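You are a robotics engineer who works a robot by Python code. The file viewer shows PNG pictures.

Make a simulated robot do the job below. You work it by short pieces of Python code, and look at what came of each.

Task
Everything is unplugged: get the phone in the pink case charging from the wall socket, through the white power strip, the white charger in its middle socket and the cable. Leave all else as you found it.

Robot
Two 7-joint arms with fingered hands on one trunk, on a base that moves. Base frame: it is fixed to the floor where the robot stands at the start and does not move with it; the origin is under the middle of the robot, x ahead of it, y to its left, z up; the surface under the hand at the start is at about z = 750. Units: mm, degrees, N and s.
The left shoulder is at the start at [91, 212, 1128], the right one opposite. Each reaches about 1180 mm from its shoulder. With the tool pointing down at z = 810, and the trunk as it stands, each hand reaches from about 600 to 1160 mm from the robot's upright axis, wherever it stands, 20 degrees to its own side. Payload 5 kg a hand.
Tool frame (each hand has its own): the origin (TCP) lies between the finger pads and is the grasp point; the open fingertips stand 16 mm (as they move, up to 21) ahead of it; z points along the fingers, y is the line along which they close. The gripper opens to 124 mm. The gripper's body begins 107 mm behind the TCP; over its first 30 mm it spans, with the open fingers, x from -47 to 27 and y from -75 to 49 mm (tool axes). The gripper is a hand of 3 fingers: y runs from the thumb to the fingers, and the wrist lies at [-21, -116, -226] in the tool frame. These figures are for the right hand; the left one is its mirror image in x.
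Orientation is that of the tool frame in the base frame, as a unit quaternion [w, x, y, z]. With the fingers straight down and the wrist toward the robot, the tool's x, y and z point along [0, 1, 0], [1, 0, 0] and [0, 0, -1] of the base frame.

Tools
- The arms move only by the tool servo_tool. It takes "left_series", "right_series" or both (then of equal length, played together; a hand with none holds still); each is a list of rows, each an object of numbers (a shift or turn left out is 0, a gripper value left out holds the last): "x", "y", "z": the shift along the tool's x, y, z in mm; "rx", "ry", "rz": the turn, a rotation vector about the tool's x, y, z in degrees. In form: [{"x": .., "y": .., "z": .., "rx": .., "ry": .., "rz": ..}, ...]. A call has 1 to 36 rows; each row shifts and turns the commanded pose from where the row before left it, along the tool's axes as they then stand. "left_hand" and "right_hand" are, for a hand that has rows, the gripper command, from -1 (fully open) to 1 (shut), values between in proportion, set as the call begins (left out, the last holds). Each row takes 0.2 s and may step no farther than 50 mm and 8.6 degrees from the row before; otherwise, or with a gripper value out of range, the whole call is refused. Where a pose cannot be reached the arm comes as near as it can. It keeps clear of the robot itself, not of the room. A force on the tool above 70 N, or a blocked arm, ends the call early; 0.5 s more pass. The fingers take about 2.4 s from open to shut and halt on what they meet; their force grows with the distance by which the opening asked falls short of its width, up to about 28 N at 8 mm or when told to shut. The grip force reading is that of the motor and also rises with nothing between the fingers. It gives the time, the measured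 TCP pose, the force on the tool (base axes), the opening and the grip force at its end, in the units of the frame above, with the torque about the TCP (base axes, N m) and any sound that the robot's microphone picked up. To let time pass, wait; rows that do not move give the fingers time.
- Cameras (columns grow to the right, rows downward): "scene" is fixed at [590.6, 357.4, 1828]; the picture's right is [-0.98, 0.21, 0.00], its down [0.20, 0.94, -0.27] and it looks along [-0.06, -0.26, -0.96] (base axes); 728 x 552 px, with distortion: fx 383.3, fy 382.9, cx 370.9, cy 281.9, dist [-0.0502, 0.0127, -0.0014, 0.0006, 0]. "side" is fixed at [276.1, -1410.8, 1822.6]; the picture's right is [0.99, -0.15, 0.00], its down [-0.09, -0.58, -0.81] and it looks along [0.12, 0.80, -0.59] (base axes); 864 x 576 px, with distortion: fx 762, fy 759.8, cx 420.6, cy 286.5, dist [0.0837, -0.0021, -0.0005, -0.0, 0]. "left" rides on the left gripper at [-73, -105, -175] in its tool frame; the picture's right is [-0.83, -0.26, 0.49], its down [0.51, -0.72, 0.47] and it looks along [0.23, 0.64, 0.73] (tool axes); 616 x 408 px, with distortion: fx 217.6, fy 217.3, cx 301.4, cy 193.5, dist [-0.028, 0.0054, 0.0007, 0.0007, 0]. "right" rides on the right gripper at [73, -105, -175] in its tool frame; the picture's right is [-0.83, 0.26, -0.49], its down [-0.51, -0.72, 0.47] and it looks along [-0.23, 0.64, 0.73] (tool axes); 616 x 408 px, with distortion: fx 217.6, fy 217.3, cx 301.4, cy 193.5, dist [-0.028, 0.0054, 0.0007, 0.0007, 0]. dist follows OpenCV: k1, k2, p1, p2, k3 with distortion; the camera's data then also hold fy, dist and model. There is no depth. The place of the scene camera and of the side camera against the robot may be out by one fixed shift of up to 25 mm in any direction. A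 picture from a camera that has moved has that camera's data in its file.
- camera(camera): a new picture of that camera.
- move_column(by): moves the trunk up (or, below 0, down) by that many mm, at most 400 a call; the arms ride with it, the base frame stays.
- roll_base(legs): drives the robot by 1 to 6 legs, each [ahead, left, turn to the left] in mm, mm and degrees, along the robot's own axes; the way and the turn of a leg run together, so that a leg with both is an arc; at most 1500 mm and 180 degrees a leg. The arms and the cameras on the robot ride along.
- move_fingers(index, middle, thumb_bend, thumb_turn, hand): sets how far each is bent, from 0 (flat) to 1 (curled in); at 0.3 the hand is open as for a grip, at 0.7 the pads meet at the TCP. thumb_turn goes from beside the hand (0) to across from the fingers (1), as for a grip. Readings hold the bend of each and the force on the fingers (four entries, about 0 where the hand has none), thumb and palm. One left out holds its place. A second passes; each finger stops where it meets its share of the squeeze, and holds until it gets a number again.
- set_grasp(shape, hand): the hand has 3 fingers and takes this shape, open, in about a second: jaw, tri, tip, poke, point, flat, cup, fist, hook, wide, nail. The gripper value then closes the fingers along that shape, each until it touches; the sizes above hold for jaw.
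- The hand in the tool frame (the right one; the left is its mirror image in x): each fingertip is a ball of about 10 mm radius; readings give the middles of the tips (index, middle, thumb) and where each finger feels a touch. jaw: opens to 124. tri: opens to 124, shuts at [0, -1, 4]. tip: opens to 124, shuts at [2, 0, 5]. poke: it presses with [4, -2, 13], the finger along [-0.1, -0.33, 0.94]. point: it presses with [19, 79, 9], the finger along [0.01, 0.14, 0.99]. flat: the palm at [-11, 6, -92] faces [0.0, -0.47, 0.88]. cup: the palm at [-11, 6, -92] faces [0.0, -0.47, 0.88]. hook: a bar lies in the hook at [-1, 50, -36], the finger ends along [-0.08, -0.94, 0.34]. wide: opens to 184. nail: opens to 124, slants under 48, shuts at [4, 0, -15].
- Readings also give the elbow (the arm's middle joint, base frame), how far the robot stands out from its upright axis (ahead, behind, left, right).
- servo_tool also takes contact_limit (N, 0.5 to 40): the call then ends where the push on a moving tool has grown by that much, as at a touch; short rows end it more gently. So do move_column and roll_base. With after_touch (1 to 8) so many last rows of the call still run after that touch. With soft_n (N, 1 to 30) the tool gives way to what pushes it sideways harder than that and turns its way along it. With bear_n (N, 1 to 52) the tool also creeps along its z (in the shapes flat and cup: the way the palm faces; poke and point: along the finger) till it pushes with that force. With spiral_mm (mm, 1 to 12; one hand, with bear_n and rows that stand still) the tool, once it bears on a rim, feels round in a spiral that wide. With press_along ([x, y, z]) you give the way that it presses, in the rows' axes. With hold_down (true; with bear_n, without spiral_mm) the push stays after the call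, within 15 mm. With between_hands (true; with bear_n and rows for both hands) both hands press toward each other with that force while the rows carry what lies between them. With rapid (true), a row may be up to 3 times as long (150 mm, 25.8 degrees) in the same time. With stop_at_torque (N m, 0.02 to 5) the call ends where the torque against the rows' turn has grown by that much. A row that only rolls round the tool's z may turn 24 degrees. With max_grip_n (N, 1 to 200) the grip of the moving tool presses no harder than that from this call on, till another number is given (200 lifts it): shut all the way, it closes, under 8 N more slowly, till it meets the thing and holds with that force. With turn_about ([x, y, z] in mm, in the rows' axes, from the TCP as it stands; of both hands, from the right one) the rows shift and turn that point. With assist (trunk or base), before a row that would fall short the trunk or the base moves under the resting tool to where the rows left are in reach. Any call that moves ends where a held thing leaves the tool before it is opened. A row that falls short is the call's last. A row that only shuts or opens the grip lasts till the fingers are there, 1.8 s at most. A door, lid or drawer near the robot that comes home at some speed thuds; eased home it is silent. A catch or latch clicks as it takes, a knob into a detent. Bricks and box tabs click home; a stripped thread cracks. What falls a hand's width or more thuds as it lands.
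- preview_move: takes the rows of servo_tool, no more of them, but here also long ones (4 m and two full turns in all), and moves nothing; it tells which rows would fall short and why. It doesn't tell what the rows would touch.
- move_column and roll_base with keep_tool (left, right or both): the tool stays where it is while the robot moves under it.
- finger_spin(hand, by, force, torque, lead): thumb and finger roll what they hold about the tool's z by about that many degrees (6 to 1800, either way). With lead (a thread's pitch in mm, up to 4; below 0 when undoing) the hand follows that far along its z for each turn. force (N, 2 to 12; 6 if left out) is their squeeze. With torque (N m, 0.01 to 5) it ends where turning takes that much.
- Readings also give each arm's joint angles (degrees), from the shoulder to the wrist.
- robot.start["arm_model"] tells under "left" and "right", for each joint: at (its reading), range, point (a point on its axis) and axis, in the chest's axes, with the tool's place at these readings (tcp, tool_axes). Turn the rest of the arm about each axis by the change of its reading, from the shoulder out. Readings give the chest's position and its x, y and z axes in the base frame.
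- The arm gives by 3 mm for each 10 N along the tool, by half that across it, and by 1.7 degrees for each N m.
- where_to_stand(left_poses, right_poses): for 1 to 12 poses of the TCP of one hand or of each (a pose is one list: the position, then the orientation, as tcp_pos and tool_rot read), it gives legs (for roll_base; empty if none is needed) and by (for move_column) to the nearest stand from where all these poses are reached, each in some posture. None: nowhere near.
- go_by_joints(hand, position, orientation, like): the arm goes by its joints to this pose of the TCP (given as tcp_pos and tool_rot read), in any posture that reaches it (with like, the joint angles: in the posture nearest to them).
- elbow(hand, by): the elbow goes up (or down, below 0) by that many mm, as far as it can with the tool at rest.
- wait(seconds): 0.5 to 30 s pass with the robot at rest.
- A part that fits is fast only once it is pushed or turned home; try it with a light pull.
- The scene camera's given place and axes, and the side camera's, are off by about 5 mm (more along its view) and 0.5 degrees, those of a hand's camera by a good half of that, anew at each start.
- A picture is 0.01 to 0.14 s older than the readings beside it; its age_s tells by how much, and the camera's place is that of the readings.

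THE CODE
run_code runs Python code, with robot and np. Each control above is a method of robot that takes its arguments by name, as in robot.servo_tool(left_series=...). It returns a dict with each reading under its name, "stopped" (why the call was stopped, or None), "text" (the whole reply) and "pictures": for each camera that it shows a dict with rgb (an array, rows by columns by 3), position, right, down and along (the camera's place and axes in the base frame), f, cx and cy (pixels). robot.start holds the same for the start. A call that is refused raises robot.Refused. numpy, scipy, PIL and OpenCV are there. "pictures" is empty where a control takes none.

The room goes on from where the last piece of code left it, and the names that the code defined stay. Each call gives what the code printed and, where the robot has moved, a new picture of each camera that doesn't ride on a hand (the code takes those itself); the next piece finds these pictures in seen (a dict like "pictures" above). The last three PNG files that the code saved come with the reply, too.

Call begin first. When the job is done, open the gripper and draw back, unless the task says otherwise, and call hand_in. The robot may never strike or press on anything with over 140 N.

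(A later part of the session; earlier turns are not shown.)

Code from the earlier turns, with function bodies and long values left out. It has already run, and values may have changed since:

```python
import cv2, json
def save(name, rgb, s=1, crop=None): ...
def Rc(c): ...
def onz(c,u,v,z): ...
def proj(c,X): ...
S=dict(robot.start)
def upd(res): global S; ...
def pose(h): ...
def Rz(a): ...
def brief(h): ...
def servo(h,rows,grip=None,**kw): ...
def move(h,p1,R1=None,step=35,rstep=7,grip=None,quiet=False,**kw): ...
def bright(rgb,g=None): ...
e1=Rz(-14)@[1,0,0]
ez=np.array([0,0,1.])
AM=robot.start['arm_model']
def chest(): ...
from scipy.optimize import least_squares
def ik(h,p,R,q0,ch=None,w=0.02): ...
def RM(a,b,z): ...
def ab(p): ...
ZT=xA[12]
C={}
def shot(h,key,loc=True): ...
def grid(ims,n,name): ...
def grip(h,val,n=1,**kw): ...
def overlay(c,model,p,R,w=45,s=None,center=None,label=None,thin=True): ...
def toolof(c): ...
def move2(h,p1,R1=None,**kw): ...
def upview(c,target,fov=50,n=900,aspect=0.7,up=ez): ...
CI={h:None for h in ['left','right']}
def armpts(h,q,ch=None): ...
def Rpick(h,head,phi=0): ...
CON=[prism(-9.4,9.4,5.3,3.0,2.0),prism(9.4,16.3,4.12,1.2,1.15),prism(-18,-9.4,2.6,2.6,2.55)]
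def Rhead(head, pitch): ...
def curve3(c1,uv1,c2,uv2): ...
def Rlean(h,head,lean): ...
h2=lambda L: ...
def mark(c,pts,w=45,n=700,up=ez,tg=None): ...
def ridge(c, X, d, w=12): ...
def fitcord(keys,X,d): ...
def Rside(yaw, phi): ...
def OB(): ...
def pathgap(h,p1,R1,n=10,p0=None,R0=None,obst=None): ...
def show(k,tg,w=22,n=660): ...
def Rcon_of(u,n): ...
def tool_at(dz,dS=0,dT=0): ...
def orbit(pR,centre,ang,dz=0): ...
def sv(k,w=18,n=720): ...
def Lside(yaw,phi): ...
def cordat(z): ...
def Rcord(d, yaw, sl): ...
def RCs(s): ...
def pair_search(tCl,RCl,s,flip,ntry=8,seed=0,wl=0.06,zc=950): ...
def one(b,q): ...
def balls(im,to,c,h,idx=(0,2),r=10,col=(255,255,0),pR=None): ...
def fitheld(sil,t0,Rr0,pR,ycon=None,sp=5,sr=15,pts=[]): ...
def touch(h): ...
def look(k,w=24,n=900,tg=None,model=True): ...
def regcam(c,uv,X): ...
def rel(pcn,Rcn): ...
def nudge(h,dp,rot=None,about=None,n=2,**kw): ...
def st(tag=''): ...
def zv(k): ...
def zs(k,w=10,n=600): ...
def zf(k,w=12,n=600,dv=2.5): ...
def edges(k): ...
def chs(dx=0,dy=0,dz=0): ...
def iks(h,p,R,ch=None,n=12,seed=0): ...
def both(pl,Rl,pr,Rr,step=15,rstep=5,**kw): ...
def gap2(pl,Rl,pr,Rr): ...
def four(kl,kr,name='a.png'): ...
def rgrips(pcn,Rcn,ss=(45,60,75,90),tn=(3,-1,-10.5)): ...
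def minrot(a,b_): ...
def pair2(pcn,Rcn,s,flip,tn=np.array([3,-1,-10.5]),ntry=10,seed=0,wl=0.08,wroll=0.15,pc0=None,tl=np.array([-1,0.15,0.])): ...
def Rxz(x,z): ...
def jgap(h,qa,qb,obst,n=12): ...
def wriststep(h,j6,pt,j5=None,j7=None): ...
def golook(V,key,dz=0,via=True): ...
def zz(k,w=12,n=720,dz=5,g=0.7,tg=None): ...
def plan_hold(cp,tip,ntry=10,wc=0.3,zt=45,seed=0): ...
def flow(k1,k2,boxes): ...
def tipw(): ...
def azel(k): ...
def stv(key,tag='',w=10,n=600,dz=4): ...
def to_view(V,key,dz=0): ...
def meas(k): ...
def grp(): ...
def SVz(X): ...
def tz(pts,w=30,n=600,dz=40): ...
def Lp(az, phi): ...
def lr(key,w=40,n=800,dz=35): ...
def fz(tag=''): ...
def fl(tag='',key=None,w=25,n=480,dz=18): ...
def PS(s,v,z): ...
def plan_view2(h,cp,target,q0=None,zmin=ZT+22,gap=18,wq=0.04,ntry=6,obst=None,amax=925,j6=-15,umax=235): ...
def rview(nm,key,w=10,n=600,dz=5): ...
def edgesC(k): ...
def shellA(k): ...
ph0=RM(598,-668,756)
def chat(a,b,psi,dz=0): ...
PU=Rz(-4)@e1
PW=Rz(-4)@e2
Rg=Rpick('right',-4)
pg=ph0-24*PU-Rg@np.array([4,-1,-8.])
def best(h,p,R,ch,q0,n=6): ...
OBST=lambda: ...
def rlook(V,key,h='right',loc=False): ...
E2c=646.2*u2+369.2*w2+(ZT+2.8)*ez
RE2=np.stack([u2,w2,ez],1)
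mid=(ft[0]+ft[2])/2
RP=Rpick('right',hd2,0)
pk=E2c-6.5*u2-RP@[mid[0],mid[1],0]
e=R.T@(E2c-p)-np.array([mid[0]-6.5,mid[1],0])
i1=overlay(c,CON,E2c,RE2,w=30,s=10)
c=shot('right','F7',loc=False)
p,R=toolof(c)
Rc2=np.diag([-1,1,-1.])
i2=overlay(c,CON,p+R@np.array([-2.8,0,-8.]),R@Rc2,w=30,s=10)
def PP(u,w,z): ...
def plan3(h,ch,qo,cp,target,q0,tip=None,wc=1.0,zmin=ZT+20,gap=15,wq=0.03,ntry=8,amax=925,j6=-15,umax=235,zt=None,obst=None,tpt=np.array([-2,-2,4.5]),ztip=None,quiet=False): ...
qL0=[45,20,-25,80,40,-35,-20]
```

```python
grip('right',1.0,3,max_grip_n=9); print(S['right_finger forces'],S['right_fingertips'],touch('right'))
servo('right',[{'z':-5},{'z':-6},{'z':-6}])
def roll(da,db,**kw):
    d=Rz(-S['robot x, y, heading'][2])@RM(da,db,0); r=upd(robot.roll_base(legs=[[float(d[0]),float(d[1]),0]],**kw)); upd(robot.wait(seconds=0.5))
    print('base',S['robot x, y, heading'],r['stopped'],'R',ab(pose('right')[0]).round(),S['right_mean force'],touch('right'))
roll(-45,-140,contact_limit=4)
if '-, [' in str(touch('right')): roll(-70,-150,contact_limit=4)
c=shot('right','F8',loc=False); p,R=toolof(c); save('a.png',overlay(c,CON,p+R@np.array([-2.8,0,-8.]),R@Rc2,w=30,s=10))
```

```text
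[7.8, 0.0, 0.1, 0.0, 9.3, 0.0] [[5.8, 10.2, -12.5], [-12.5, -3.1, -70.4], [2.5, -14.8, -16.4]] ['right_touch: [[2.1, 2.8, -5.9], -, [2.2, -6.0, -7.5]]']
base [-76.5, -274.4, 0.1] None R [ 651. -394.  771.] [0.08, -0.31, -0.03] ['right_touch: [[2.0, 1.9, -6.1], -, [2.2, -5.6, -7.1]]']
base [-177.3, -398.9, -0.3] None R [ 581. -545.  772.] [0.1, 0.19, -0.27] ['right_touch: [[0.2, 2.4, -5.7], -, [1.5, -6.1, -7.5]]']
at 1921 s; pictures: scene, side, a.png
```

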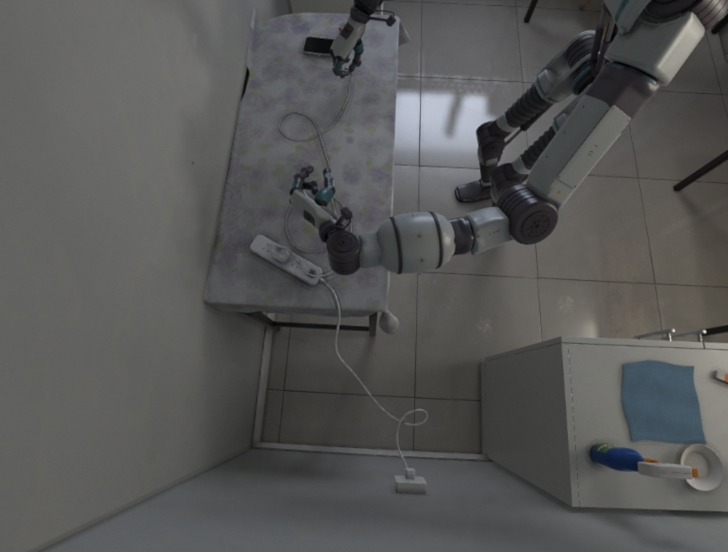

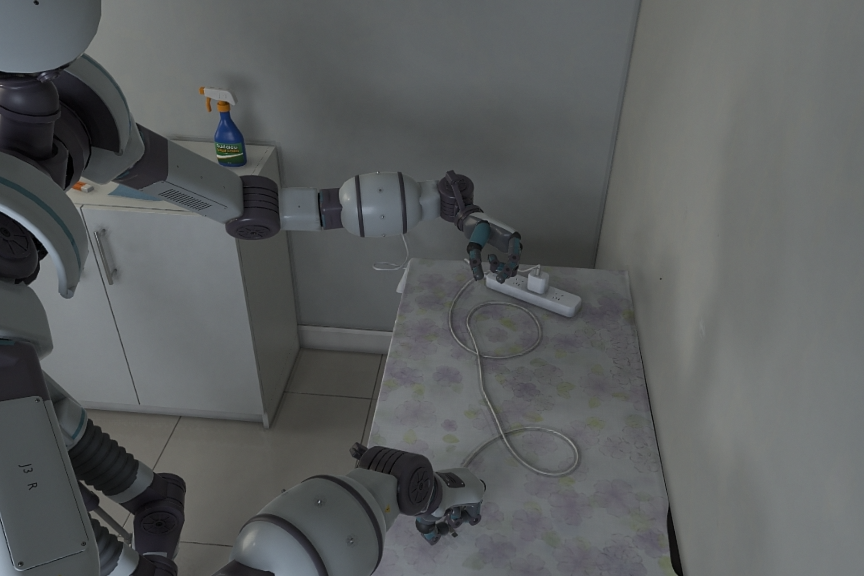

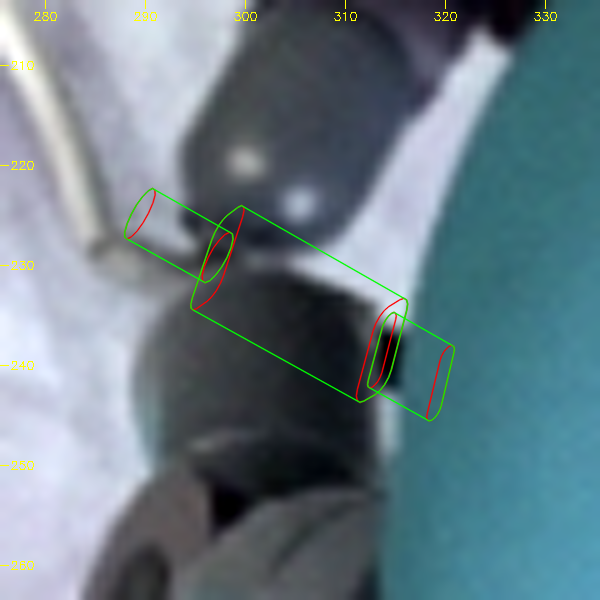

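```python
roll(0,-290,keep_tool='right'); brief('right')
pr,Rr=pose('right'); tgt=RM(535,-700,pr[2]); move('right',tgt,Rpick('right',-30),step=10,rstep=2); print(touch('right'))
move('right',RM(545,-664,pr[2]),Rpick('right',-4),step=6,rstep=3); print(touch('right'))
c=shot('right','F9',loc=False); p,R=toolof(c); save('a.png',overlay(c,CON,p+R@np.array([-2.8,0,-8.]),R@Rc2,w=30,s=10)); save('b.png',bright(c['rgb']),2)
```

```text
base [-253.2, -682.2, -0.1] None R [ 580. -546.  771.] [0.09, -0.08, 0.08] ['right_touch: [[0.9, 3.0, -6.2], -, [2.2, -6.5, -8.1]]']
right t 1928.0 p [ 430.5 -670.3  770.6] y [ 0.91  0.42 -0.  ] z [-0.  0. -1.] F [0.5, -0.7, -0.8] w 1.8 g 9.4 J [60.5, 30.3, -65.6, 100.5, 26.7, -62.7, 40.1] el [89.8, -1111.6, 999.8] stop None
right t 1931.7 p [ 351.5 -810.   772.3] y [0.7  0.72 0.  ] z [ 0. -0. -1.] F [0.3, 0.0, 1.0] w 2.0 g 8.5 J [59.8, 51.6, -69.0, 110.9, 47.4, -46.0, 13.8] el [17.6, -1250.6, 1075.0] stop None
   err [ 1.74 -1.36  1.7 ] 0.19
['right_touch: [[1.0, 2.8, -6.8], -, [1.1, -5.4, -8.0]]']
right t 1934.1 p [ 368.  -775.9  771.8] y [0.3  0.95 0.  ] z [-0.  0. -1.] F [0.2, -0.5, -0.5] w 2.0 g 9.0 J [68.8, 46.7, -75.6, 101.1, 76.1, -45.3, -26.5] el [71.1, -1221.8, 1089.8] stop None
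   err [-0.18  0.22  1.2 ] 0.38
['right_touch: [[0.7, 3.8, -7.6], -, [1.9, -6.8, -8.3]]']
at 1934 s; pictures: scene, side, a.png, b.png
```

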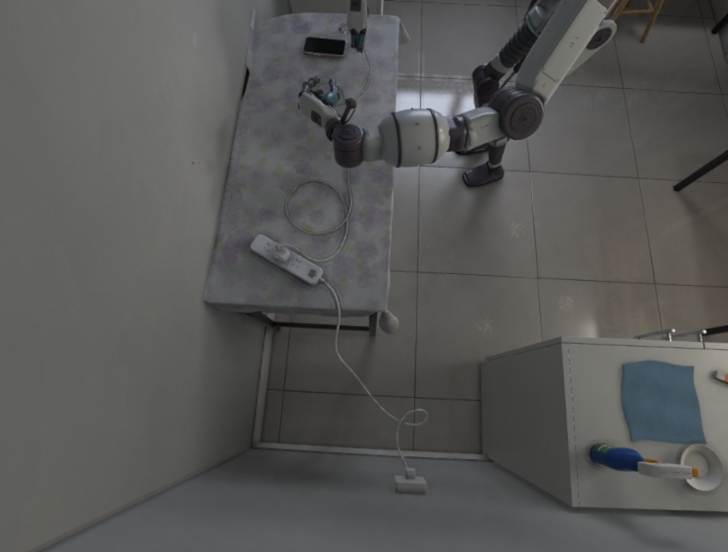

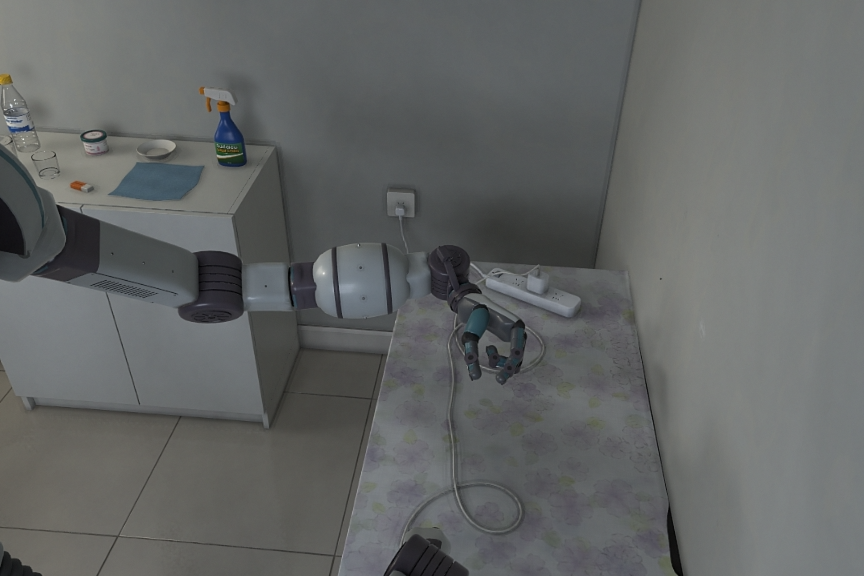

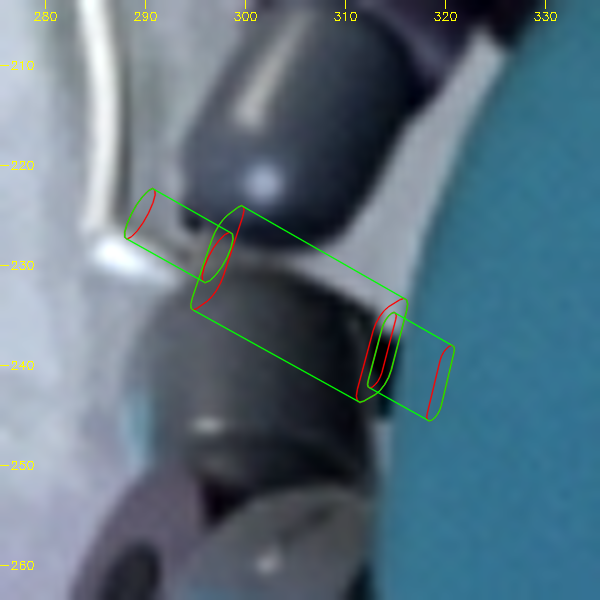

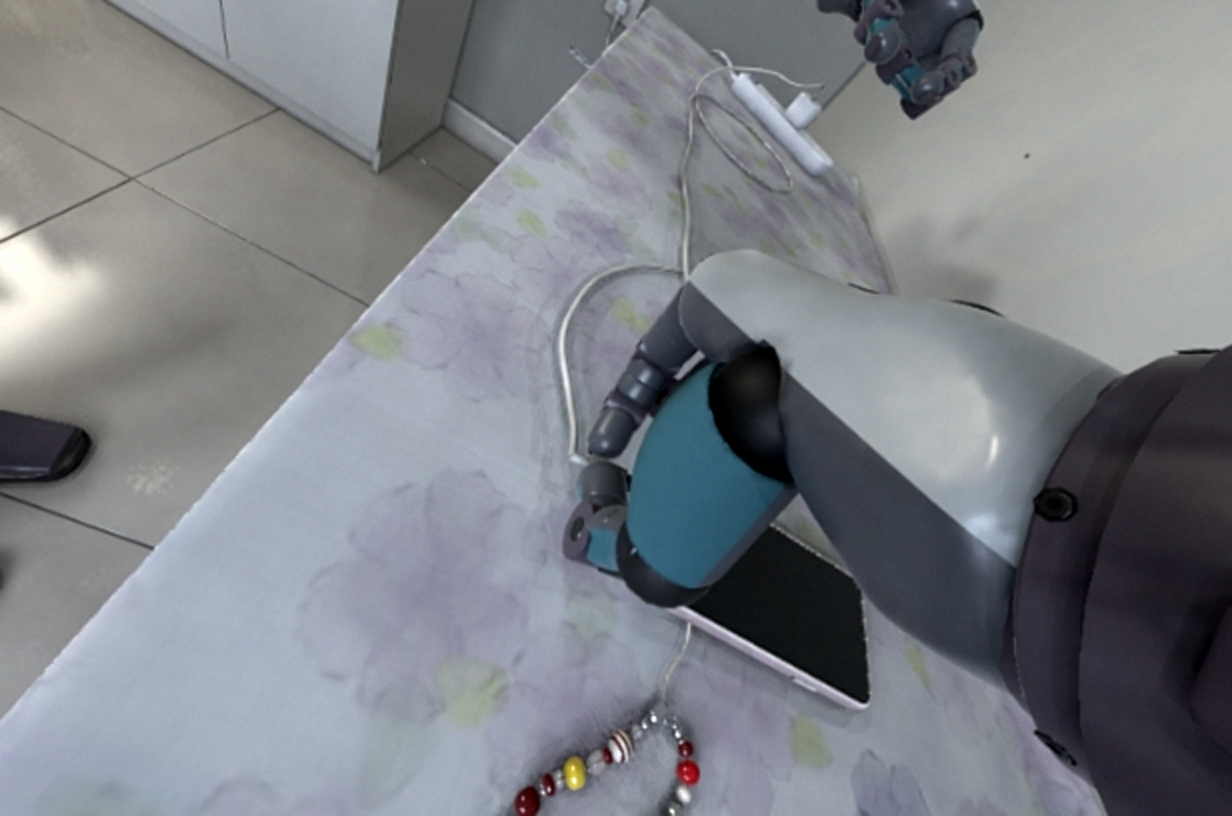

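```python
def UWz(X): d=np.array(X)-ph0; return np.array([d@PU,d@PW,d[2]]).round(1)
OBST=lambda: (np.array([PP(30,0,-25),PP(75,0,-25),PP(120,0,-25)]),np.array([30,30,30.]))
print(UWz(pose('right')[0]),S['left_joint angles'],UWz(pose('left')[0]))
qo=S['right_joint angles']; ch=chest(); LV={}
for nm,cp,tg in [('a',(-65,85,20),(-15,0,5)),('b',(-25,100,18),(-20,0,5)),('c',(25,95,30),(-25,0,8))]:
    LV[nm]=plan3('left',ch,qo,PP(*cp),PP(*tg),[45,2,-22,65,100,-40,-120],ntry=6,gap=20); pathgap('left',LV[nm][0],LV[nm][1])
```

```text
[-53.4   0.5  15.8] [53.7, 30.7, -20.4, 64.3, 112.9, -72.3, -3.0] [ 11.6 320.4 181.7]
   cost 0 cam [-65.  85.  20.] tcp [130.   1.  56.] z [ 0.81 -0.38 -0.45] y [ 0.11 -0.65  0.75] q [  40.    1.  -20.   69.  107.  -45. -126.] gap 20 uv [444. 154.]
path gap 20 zmin 757 amax 750 rot 110
   cost 0 cam [-25. 100.  18.] tcp [156. -10.  56.] z [ 0.76 -0.48 -0.44] y [ 0.01 -0.67  0.74] q [  47.   -1.  -18.   58.  107.  -55. -130.] gap 37 uv [506.  51.]
path gap 27 zmin 755 amax 775 rot 112
   cost 2 cam [25. 95. 30.] tcp [  89. -110.   47.] z [ 0.4  -0.76 -0.51] y [-0.57 -0.64  0.51] q [  61.   -4.  -32.   41.  104.  -84. -143.] gap 20 uv [418.  75.]
path gap 16 zmin 768 amax 735 rot 133
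at 1934 s; pictures: none, as the robot has not moved
```

```python
for uv,z in [((575,450),775),((565,380),768),((562,330),760),((590,285),755),((640,268),752)]: print(UWz(onz(C['F9'],uv[0]/2,uv[1]/2,z)))
def lgo(V,key,up=40,side=20):
    p0,R0=pose('left'); w=V[0]+up*ez+side*PW
    if np.linalg.norm(p0-V[0])>3:
        move('left',p0+min(up,25)*ez+10*PW,R0,step=15,quiet=True)
        g=pathgap('left',w,V[1]); assert g>8
        move('left',w,V[1],step=30,rstep=6,quiet=True); move('left',V[0],V[1],step=12,quiet=True)
    upd(robot.wait(seconds=0.5)); c=shot('left',key,loc=False); d=UWz(c['position']); print(key,np.round(S['left_joint angles']),'cam',d,S['left_mean force'],S['stopped']); return c
grip('left',1.0,4,max_grip_n=10)
lgo(LV['b'],'G0',up=80,side=60)
save('a.png',upview(C['G0'],PP(-25,0,10),50,n=1400,aspect=0.6)[0]); save('b.png',bright(C['G0']['rgb']),2)
```

```text
[-71.6   1.8  19. ]
[-88.3  40.6  12. ]
[-100.8   78.8    4. ]
[-97.4 135.1  -1. ]
[-67.8 192.2  -4. ]
path gap 83 zmin 835 amax 779 rot 112
G0 [  48.   -1.  -19.   59.  107.  -54. -129.] cam [-27.6 100.1  21. ] [-0.13, -0.13, -0.07] None
at 1944 s; pictures: scene, side, a.png, b.png
```

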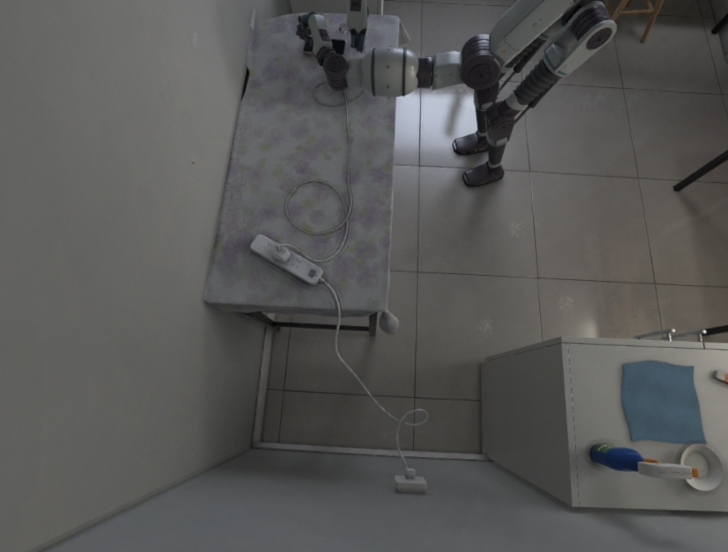

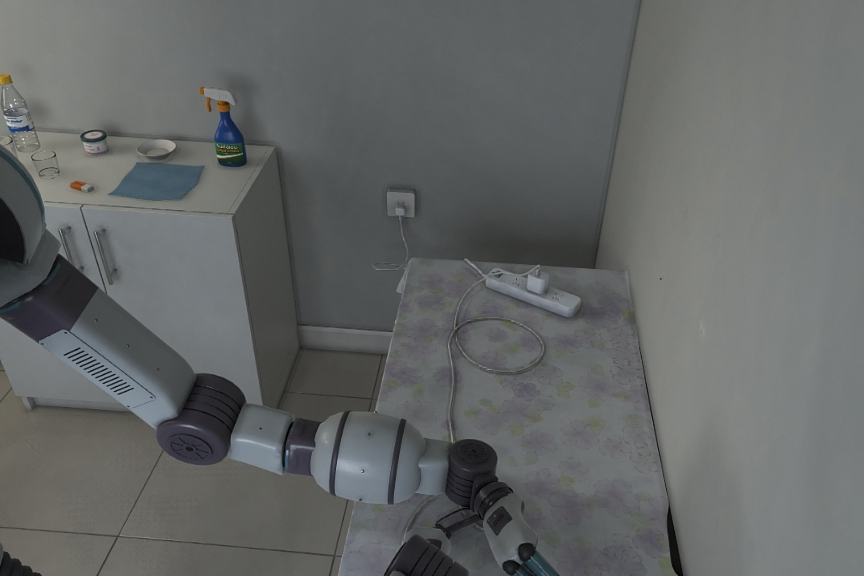

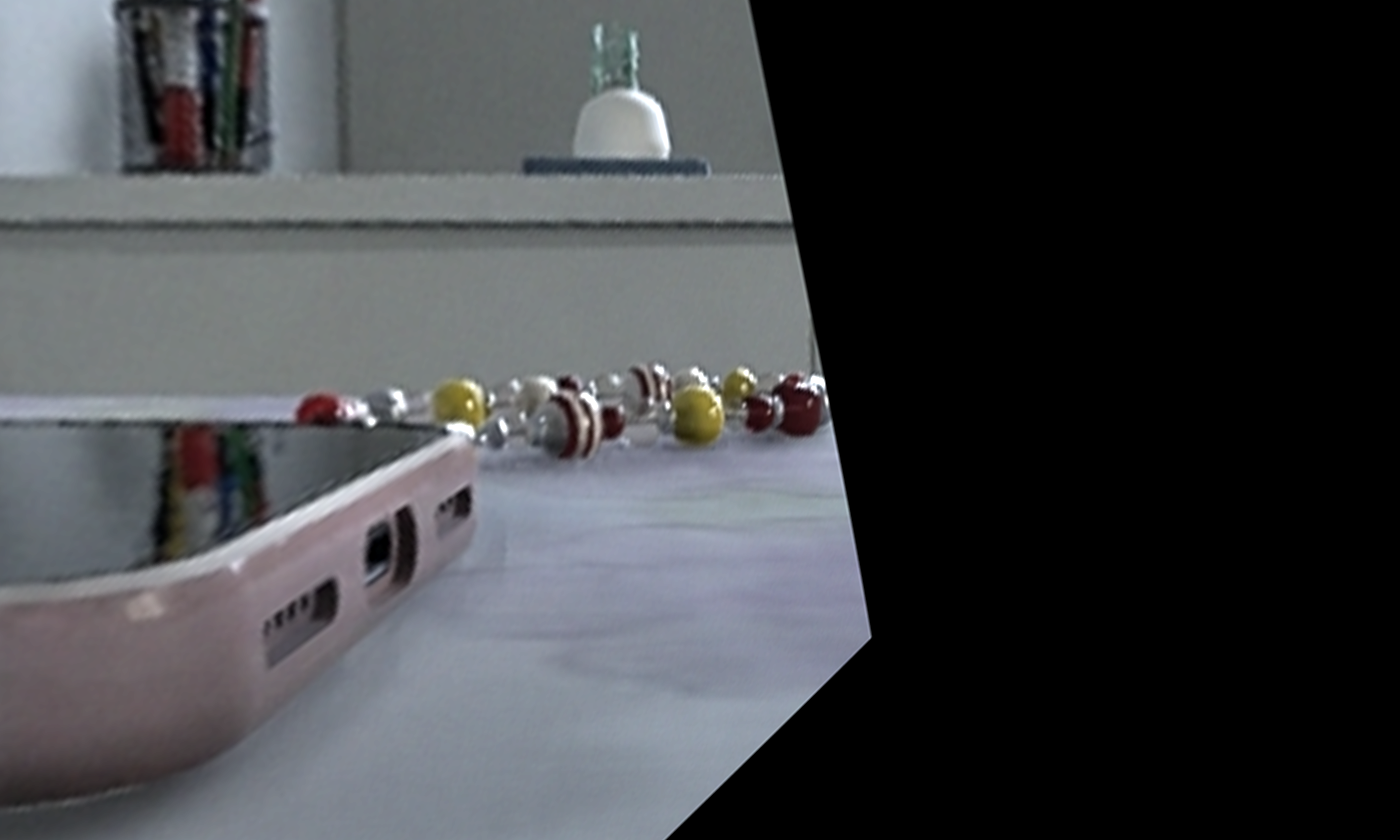

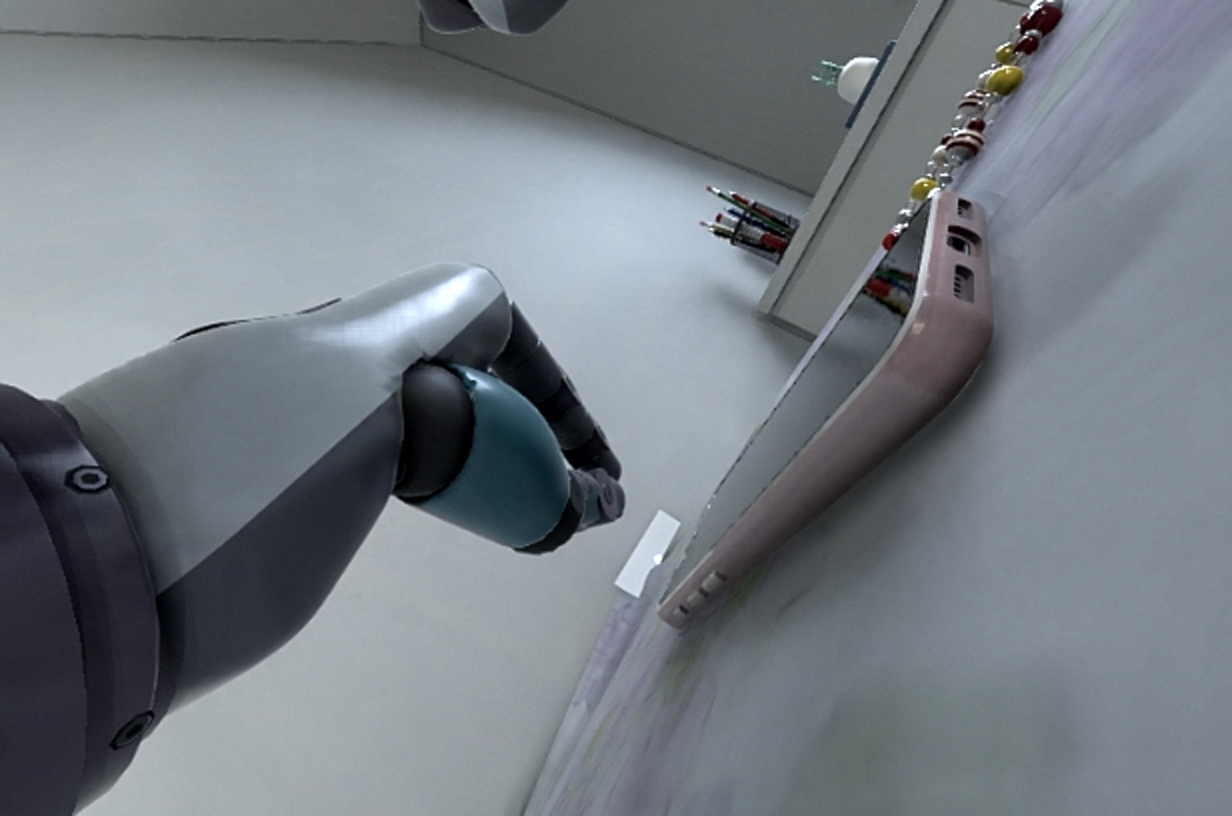

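```python
pr,Rr=pose('right'); move('right',pr+12*PU-10*ez,Rr,step=5,quiet=True); print(UWz(pose('right')[0]),touch('right'))
qo=S['right_joint angles']; ch=chest(); q0=S['left_joint angles']
for nm,cp,tg in [('a',(-55,85,22),(-22,0,5)),('b',(-22,100,19),(-30,0,5)),('d',(-25,85,70),(-25,0,5))]:
    LV[nm]=plan3('left',ch,qo,PP(*cp),PP(*tg),q0,ntry=5,gap=18)
lgo(LV['a'],'G1',up=15,side=10); lgo(LV['b'],'G2',up=15,side=10); lgo(LV['d'],'G3',up=15,side=10)
grid([upview(C[k],PP(-22,0,6),40,n=960,aspect=0.6)[0] for k in ('G1','G2','G3')],2,'a.png')
```

```text
[-41.2   2.    2.6] ['right_touch: [[-0.3, 3.8, -6.7], -, [1.4, -5.8, -7.2]]']
   cost 0 cam [-55.  85.  22.] tcp [133. -13.  60.] z [ 0.75 -0.49 -0.44] y [ 0.08 -0.58  0.81] q [  43.   -1.  -17.   64.  108.  -52. -124.] gap 18 uv [483. 155.]
   cost 0 cam [-22. 100.  19.] tcp [143. -33.  56.] z [ 0.69 -0.57 -0.45] y [-0.08 -0.68  0.73] q [  50.   -1.  -20.   55.  108.  -61. -130.] gap 30 uv [506.  51.]
   cost 55 cam [-23.  95.  70.] tcp [ 99. -82.  51.] z [ 0.27 -0.73 -0.63] y [ 0.02 -0.65  0.76] q [  56.   -3.  -23.   48.  100.  -75. -105.] gap 17 uv [507. 262.]
path gap 26 zmin 770 amax 774 rot 8
G1 [  43.   -1.  -17.   64.  108.  -52. -124.] cam [-55.   84.2  23.9] [0.59, 0.22, 0.05] None
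path gap 25 zmin 771 amax 761 rot 13
G2 [  50.   -1.  -20.   55.  108.  -61. -130.] cam [-23.4  99.3  19.9] [0.1, -0.49, -0.49] None
path gap 27 zmin 771 amax 761 rot 29
G3 [  57.   -1.  -30.   49.  107.  -71. -106.] cam [-26.2  93.7  71.3] [-0.11, 0.15, 0.18] None
at 1957 s; pictures: scene, side, a.png
```

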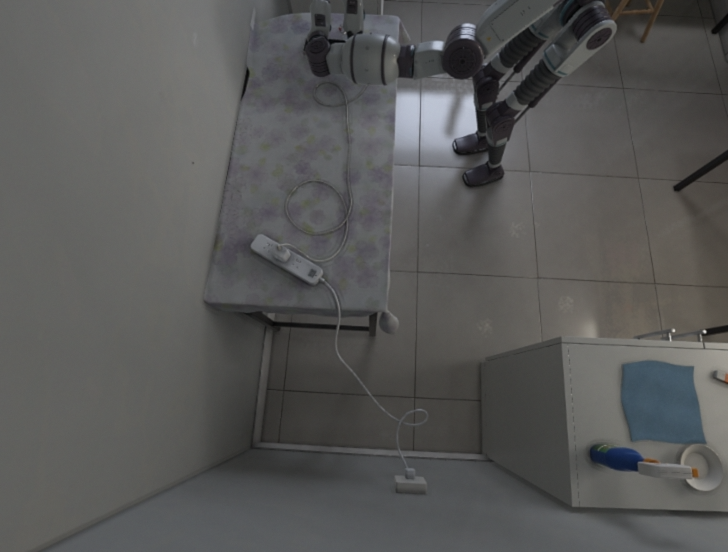

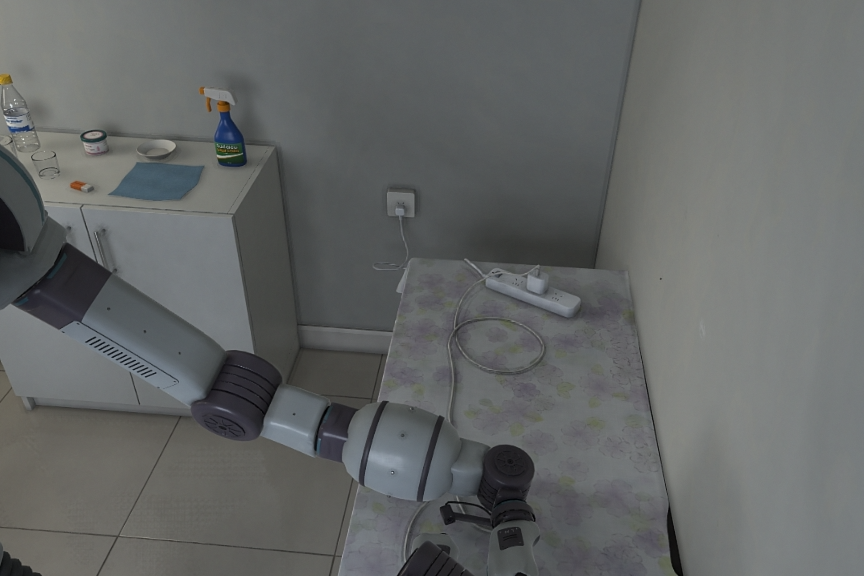

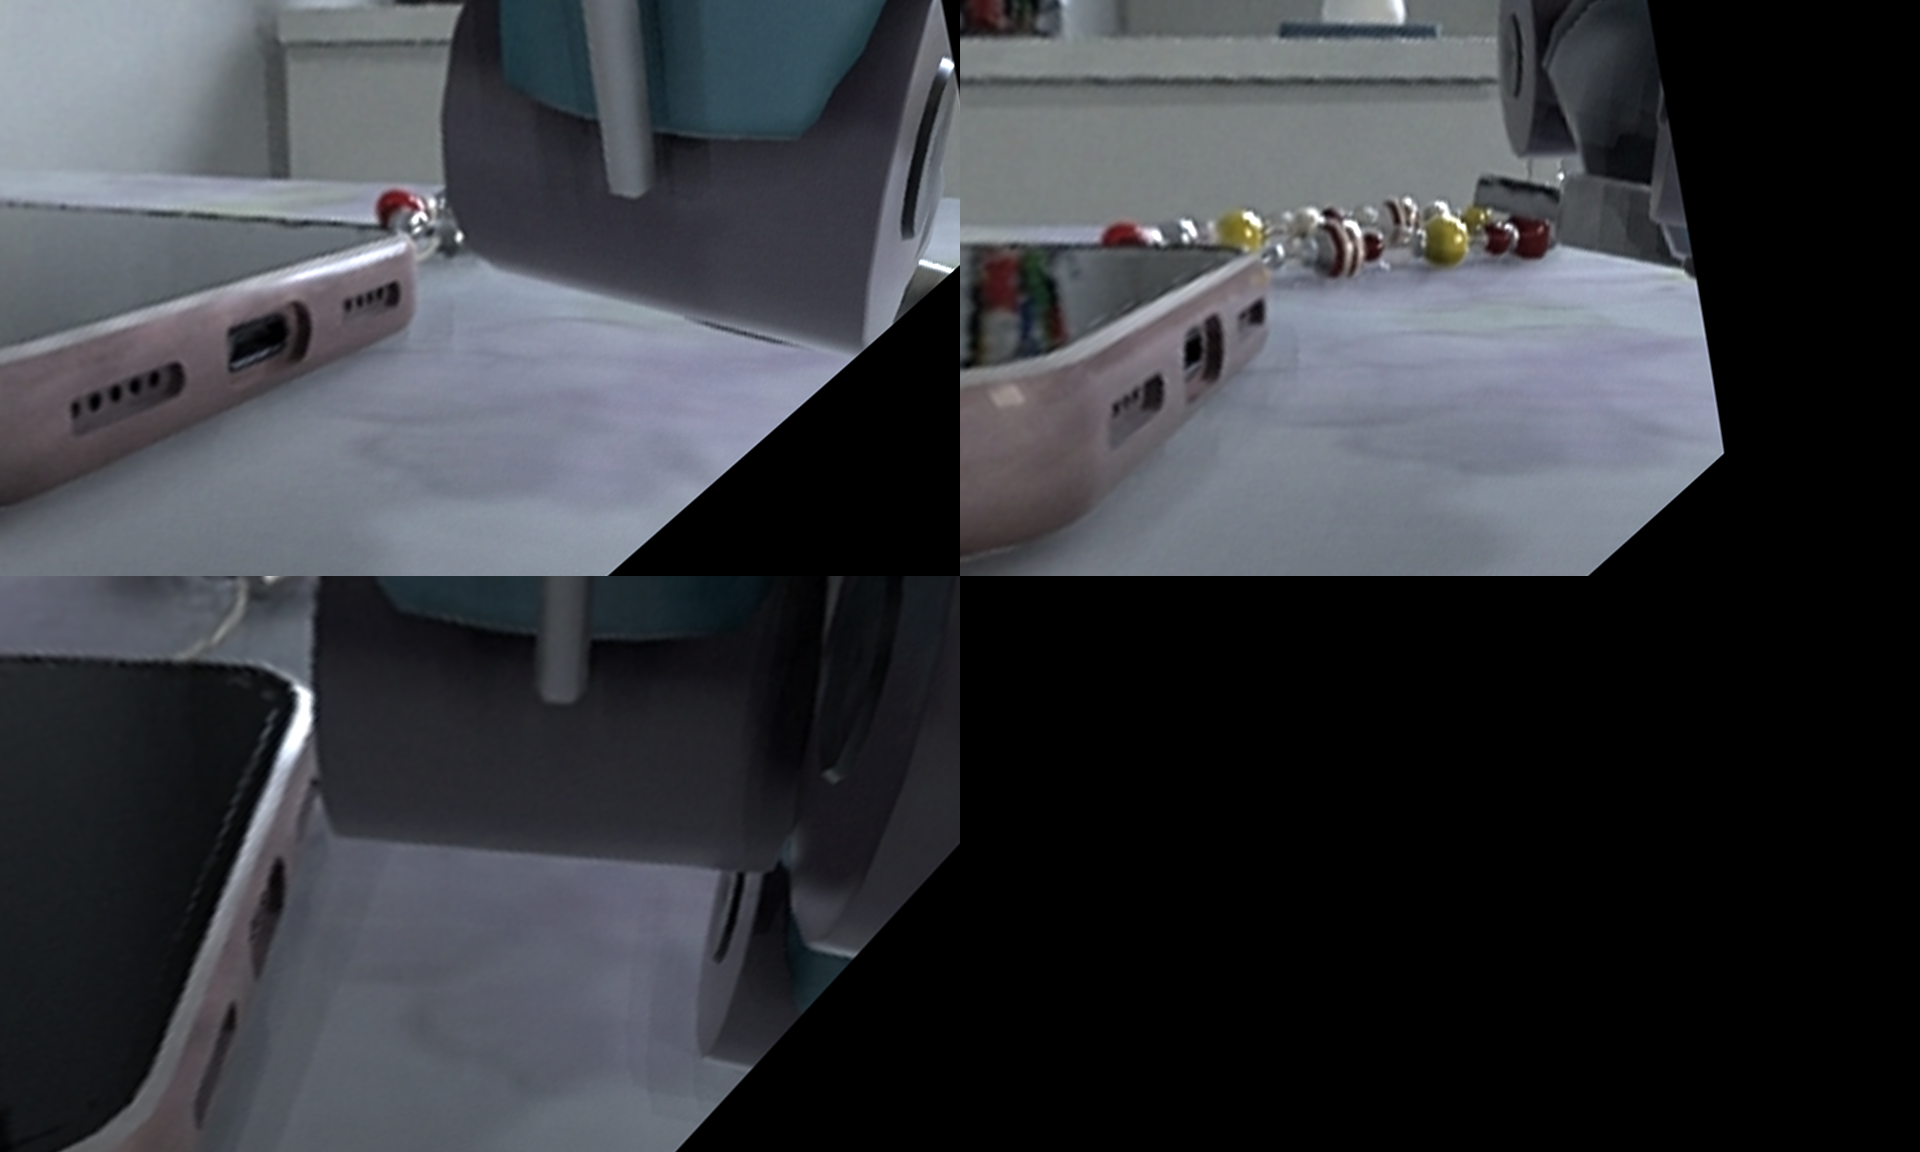

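```python
pr,Rr=pose('right'); ch=chest()
qi,e=ik('right',pr+19*PU-8*ez,Rr,S['right_joint angles']); print(qi.round(),e)
def handpts(h,p,R,shut=True):
    m=np.array([1,1,1]) if h=='right' else np.array([-1,1,1])
    L=[(0,0,0,22),(8,30,-30,20),(-16,30,-30,20),(0,-35,-30,18),(-5,35,-70,26),(0,-45,-70,22),(-10,0,-100,42),(-10,-25,-125,42),(-15,-70,-175,40),(-21,-116,-226,48),(73,-105,-175,20),(45,-105,-185,14)]
    L=np.array(L,float); return (L[:,:3]*m)@R.T+p, L[:,3]
for q0 in ([45,0,-20,70,100,-45,-110],[45,20,-25,80,40,-45,-30]):
  for nm,cp in [('r',(-72,0,88)),('r2',(-85,12,100)),('f',(75,10,70))]:
    print(nm); V=plan3('left',ch,qi,PP(*cp),PP(-8,0,0),q0,ntry=6,gap=14,j6=-12); LV[nm+str(q0[4])]=V
```

```text
[ 69.  45. -75.  95.  80. -45. -33.] 0.001261585837891897
r
   cost 277 cam [-83.  16.  79.] tcp [  42. -159.   86.] z [ 0.93 -0.32  0.2 ] y [-0.08 -0.68 -0.73] q [  38.    9.  -51.   93.   42.  -26. -159.] gap 13 uv [519.  33.]
r2
   cost 7 cam [-85.  12. 100.] tcp [110.  87.  47.] z [ 0.67  0.05 -0.74] y [ 0.74 -0.08  0.66] q [ 27. -11. -10.  90.  12. -23. -27.] gap 14 uv [506. 337.]
f
   cost 728 cam [84. 36. 74.] tcp [  69. -177.   45.] z [ 0.15 -0.73 -0.66] y [-0.81 -0.48  0.34] q [  82.  -13.  -86.   16.  141.  -90. -158.] gap 12 uv [559.   6.]
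r
   cost 104 cam [-85.   2.  91.] tcp [ 98. 107.  47.] z [ 0.69  0.16 -0.71] y [0.71 0.04 0.7 ] q [ 25. -11. -12.  91. -17. -17.   3.] gap 13 uv [515. 341.]
r2
   cost 2 cam [-85.  12. 100.] tcp [110.  87.  47.] z [ 0.67  0.05 -0.74] y [ 0.74 -0.08  0.66] q [ 30.  -1. -21.  90.  -5. -22.   3.] gap 14 uv [506. 337.]
f
   cost 268 cam [69. 15. 84.] tcp [-129.   94.   54.] z [-0.92 -0.23 -0.32] y [-0.1   0.92 -0.39] q [ 102.   -4. -138.   52.  123. -109.   88.] gap 13 uv [522. 206.]
at 1957 s; pictures: none, as the robot has not moved
```

```python
pr,Rr=pose('right'); move('right',pr+8*PU-6*ez,Rr,step=4,quiet=True); print(UWz(pose('right')[0]),touch('right'))
qo=S['right_joint angles']; ch=chest()
LV['s']=plan3('left',ch,qo,PP(-14,100,17),PP(-42,0,2),[50,-1,-20,55,108,-61,-130],ntry=5,gap=18)
lgo(LV['s'],'H0',up=15,side=10)
def sv(k,u=-20,w=22,n=640,z=2,asp=0.6):
    im=upview(C[k],PP(u,0,z),w,n=n,aspect=asp)[0]; im=(255*(im/255.)**0.75).astype(np.uint8); cv2.putText(im,k,(10,22),0,0.7,(255,255,0),1); return im
def gs(): print('  grip',S['right_finger forces'][0],S['right_finger forces'][4],S['right_gripper_force'],S['right_fingertips'][0],S['right_fingertips'][2],touch('right'))
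ims=[sv('H0')]; gs()
for i,g in enumerate([12,15]):
    grip('right',1.0,4,max_grip_n=g); upd(robot.wait(seconds=1.0)); gs(); shot('left','H%d'%(i+1),loc=False); ims.append(sv('H%d'%(i+1)))
grid(ims,3,'a.png')
```

```text
[-35.    1.6  -3.4] ['right_touch: [[1.8, 3.1, -6.2], -, [1.1, -6.3, -6.6]]']
   cost 18 cam [-13. 103.  16.] tcp [126. -56.  56.] z [ 0.58 -0.69 -0.44] y [-0.2  -0.64  0.75] q [  54.   -2.  -22.   47.  110.  -71. -132.] gap 17 uv [516.  45.]
path gap 21 zmin 768 amax 743 rot 24
H0 [  54.   -2.  -24.   48.  112.  -70. -132.] cam [-15.4 102.3  16.8] [0.08, 0.3, 0.1] None
  grip 8.6 9.2 9.1 [5.8, 9.5, -13.8] [1.6, -14.3, -15.7] ['right_touch: [[0.2, 2.6, -7.0], -, [2.5, -7.4, -8.0]]']
  grip 11.1 11.8 12.0 [6.0, 9.9, -13.2] [1.6, -14.3, -15.7] ['right_touch: [[0.2, 3.1, -5.9], -, [1.6, -6.7, -6.7]]']
  grip 12.8 13.9 14.9 [6.0, 9.9, -13.2] [2.3, -12.6, -16.1] ['right_touch: [[0.1, 2.9, -6.2], -, [0.8, -5.8, -7.3]]']
at 1965 s; pictures: scene, side, a.png
```

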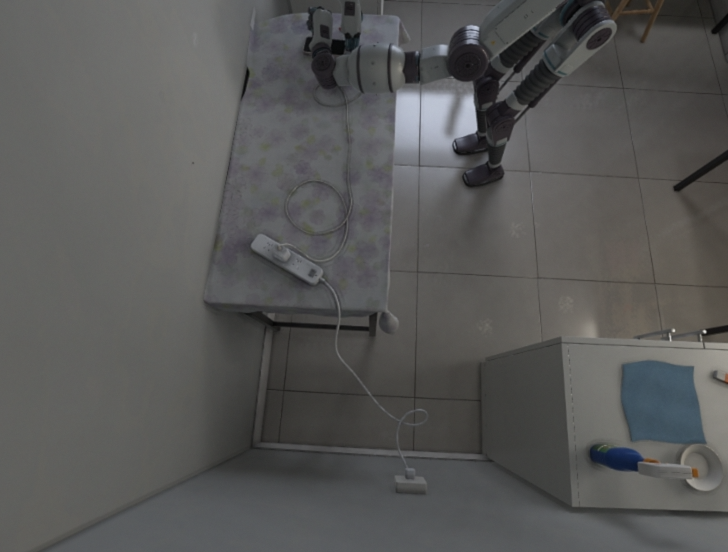

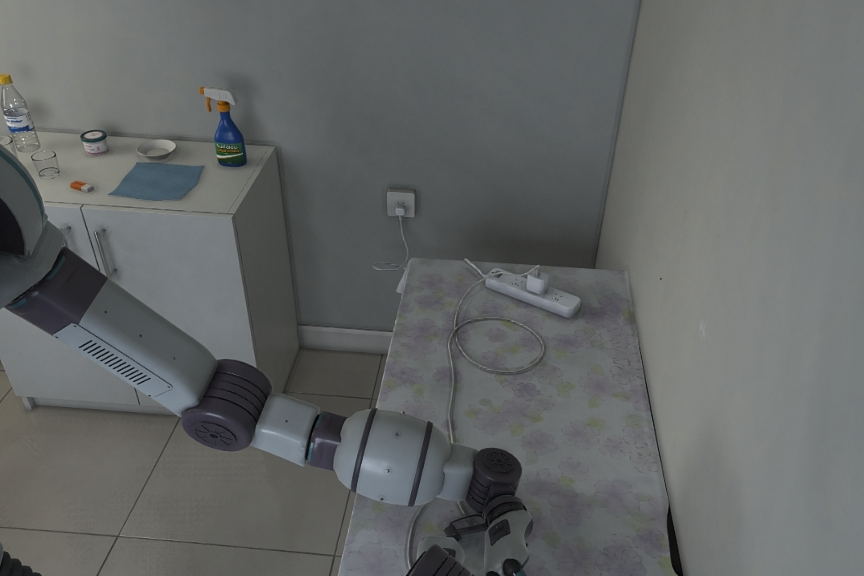

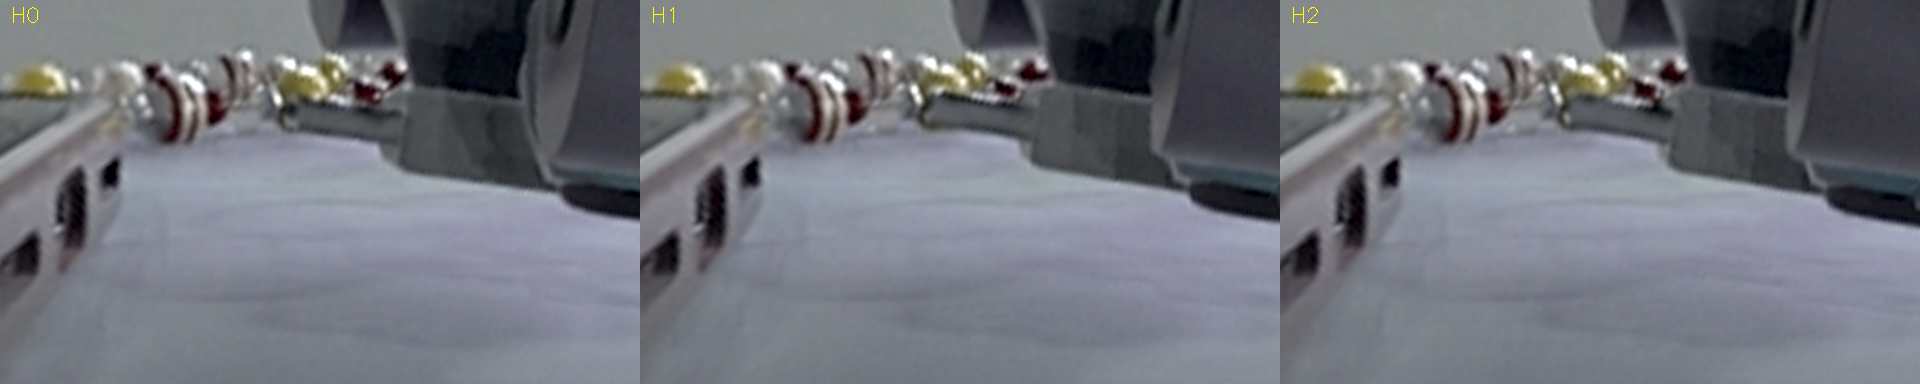

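```python
ims=[sv('H2',u=-27,w=16,n=900,z=4)]
for i,g in enumerate([19,23]):
    grip('right',1.0,4,max_grip_n=g); upd(robot.wait(seconds=1.5)); gs(); shot('left','H%d'%(i+3),loc=False); ims.append(sv('H%d'%(i+3),u=-27,w=16,n=900,z=4))
    if S['right_finger forces'][0]<5: break
c=shot('right','H4r',loc=False); p,R=toolof(c); im=overlay(c,CON,p+R@np.array([-2.8,0,-8.]),R@Rc2,w=27,s=10); ims.append(np.hstack([im,np.zeros((540,360,3),np.uint8)]))
grid(ims,2,'a.png')
```

```text
grip 18.3 15.3 18.8 [8.7, 9.9, -13.4] [4.5, -13.0, -16.0] ['right_touch: [[7.5, 3.1, -6.5], -, [7.4, -5.3, -7.6]]']
  grip 24.2 21.5 22.5 [6.3, 10.4, -13.3] [2.8, -12.5, -15.5] ['right_touch: [[3.6, 2.8, -6.4], -, [2.4, -6.0, -6.6]]']
at 1970 s; pictures: scene, side, a.png
```

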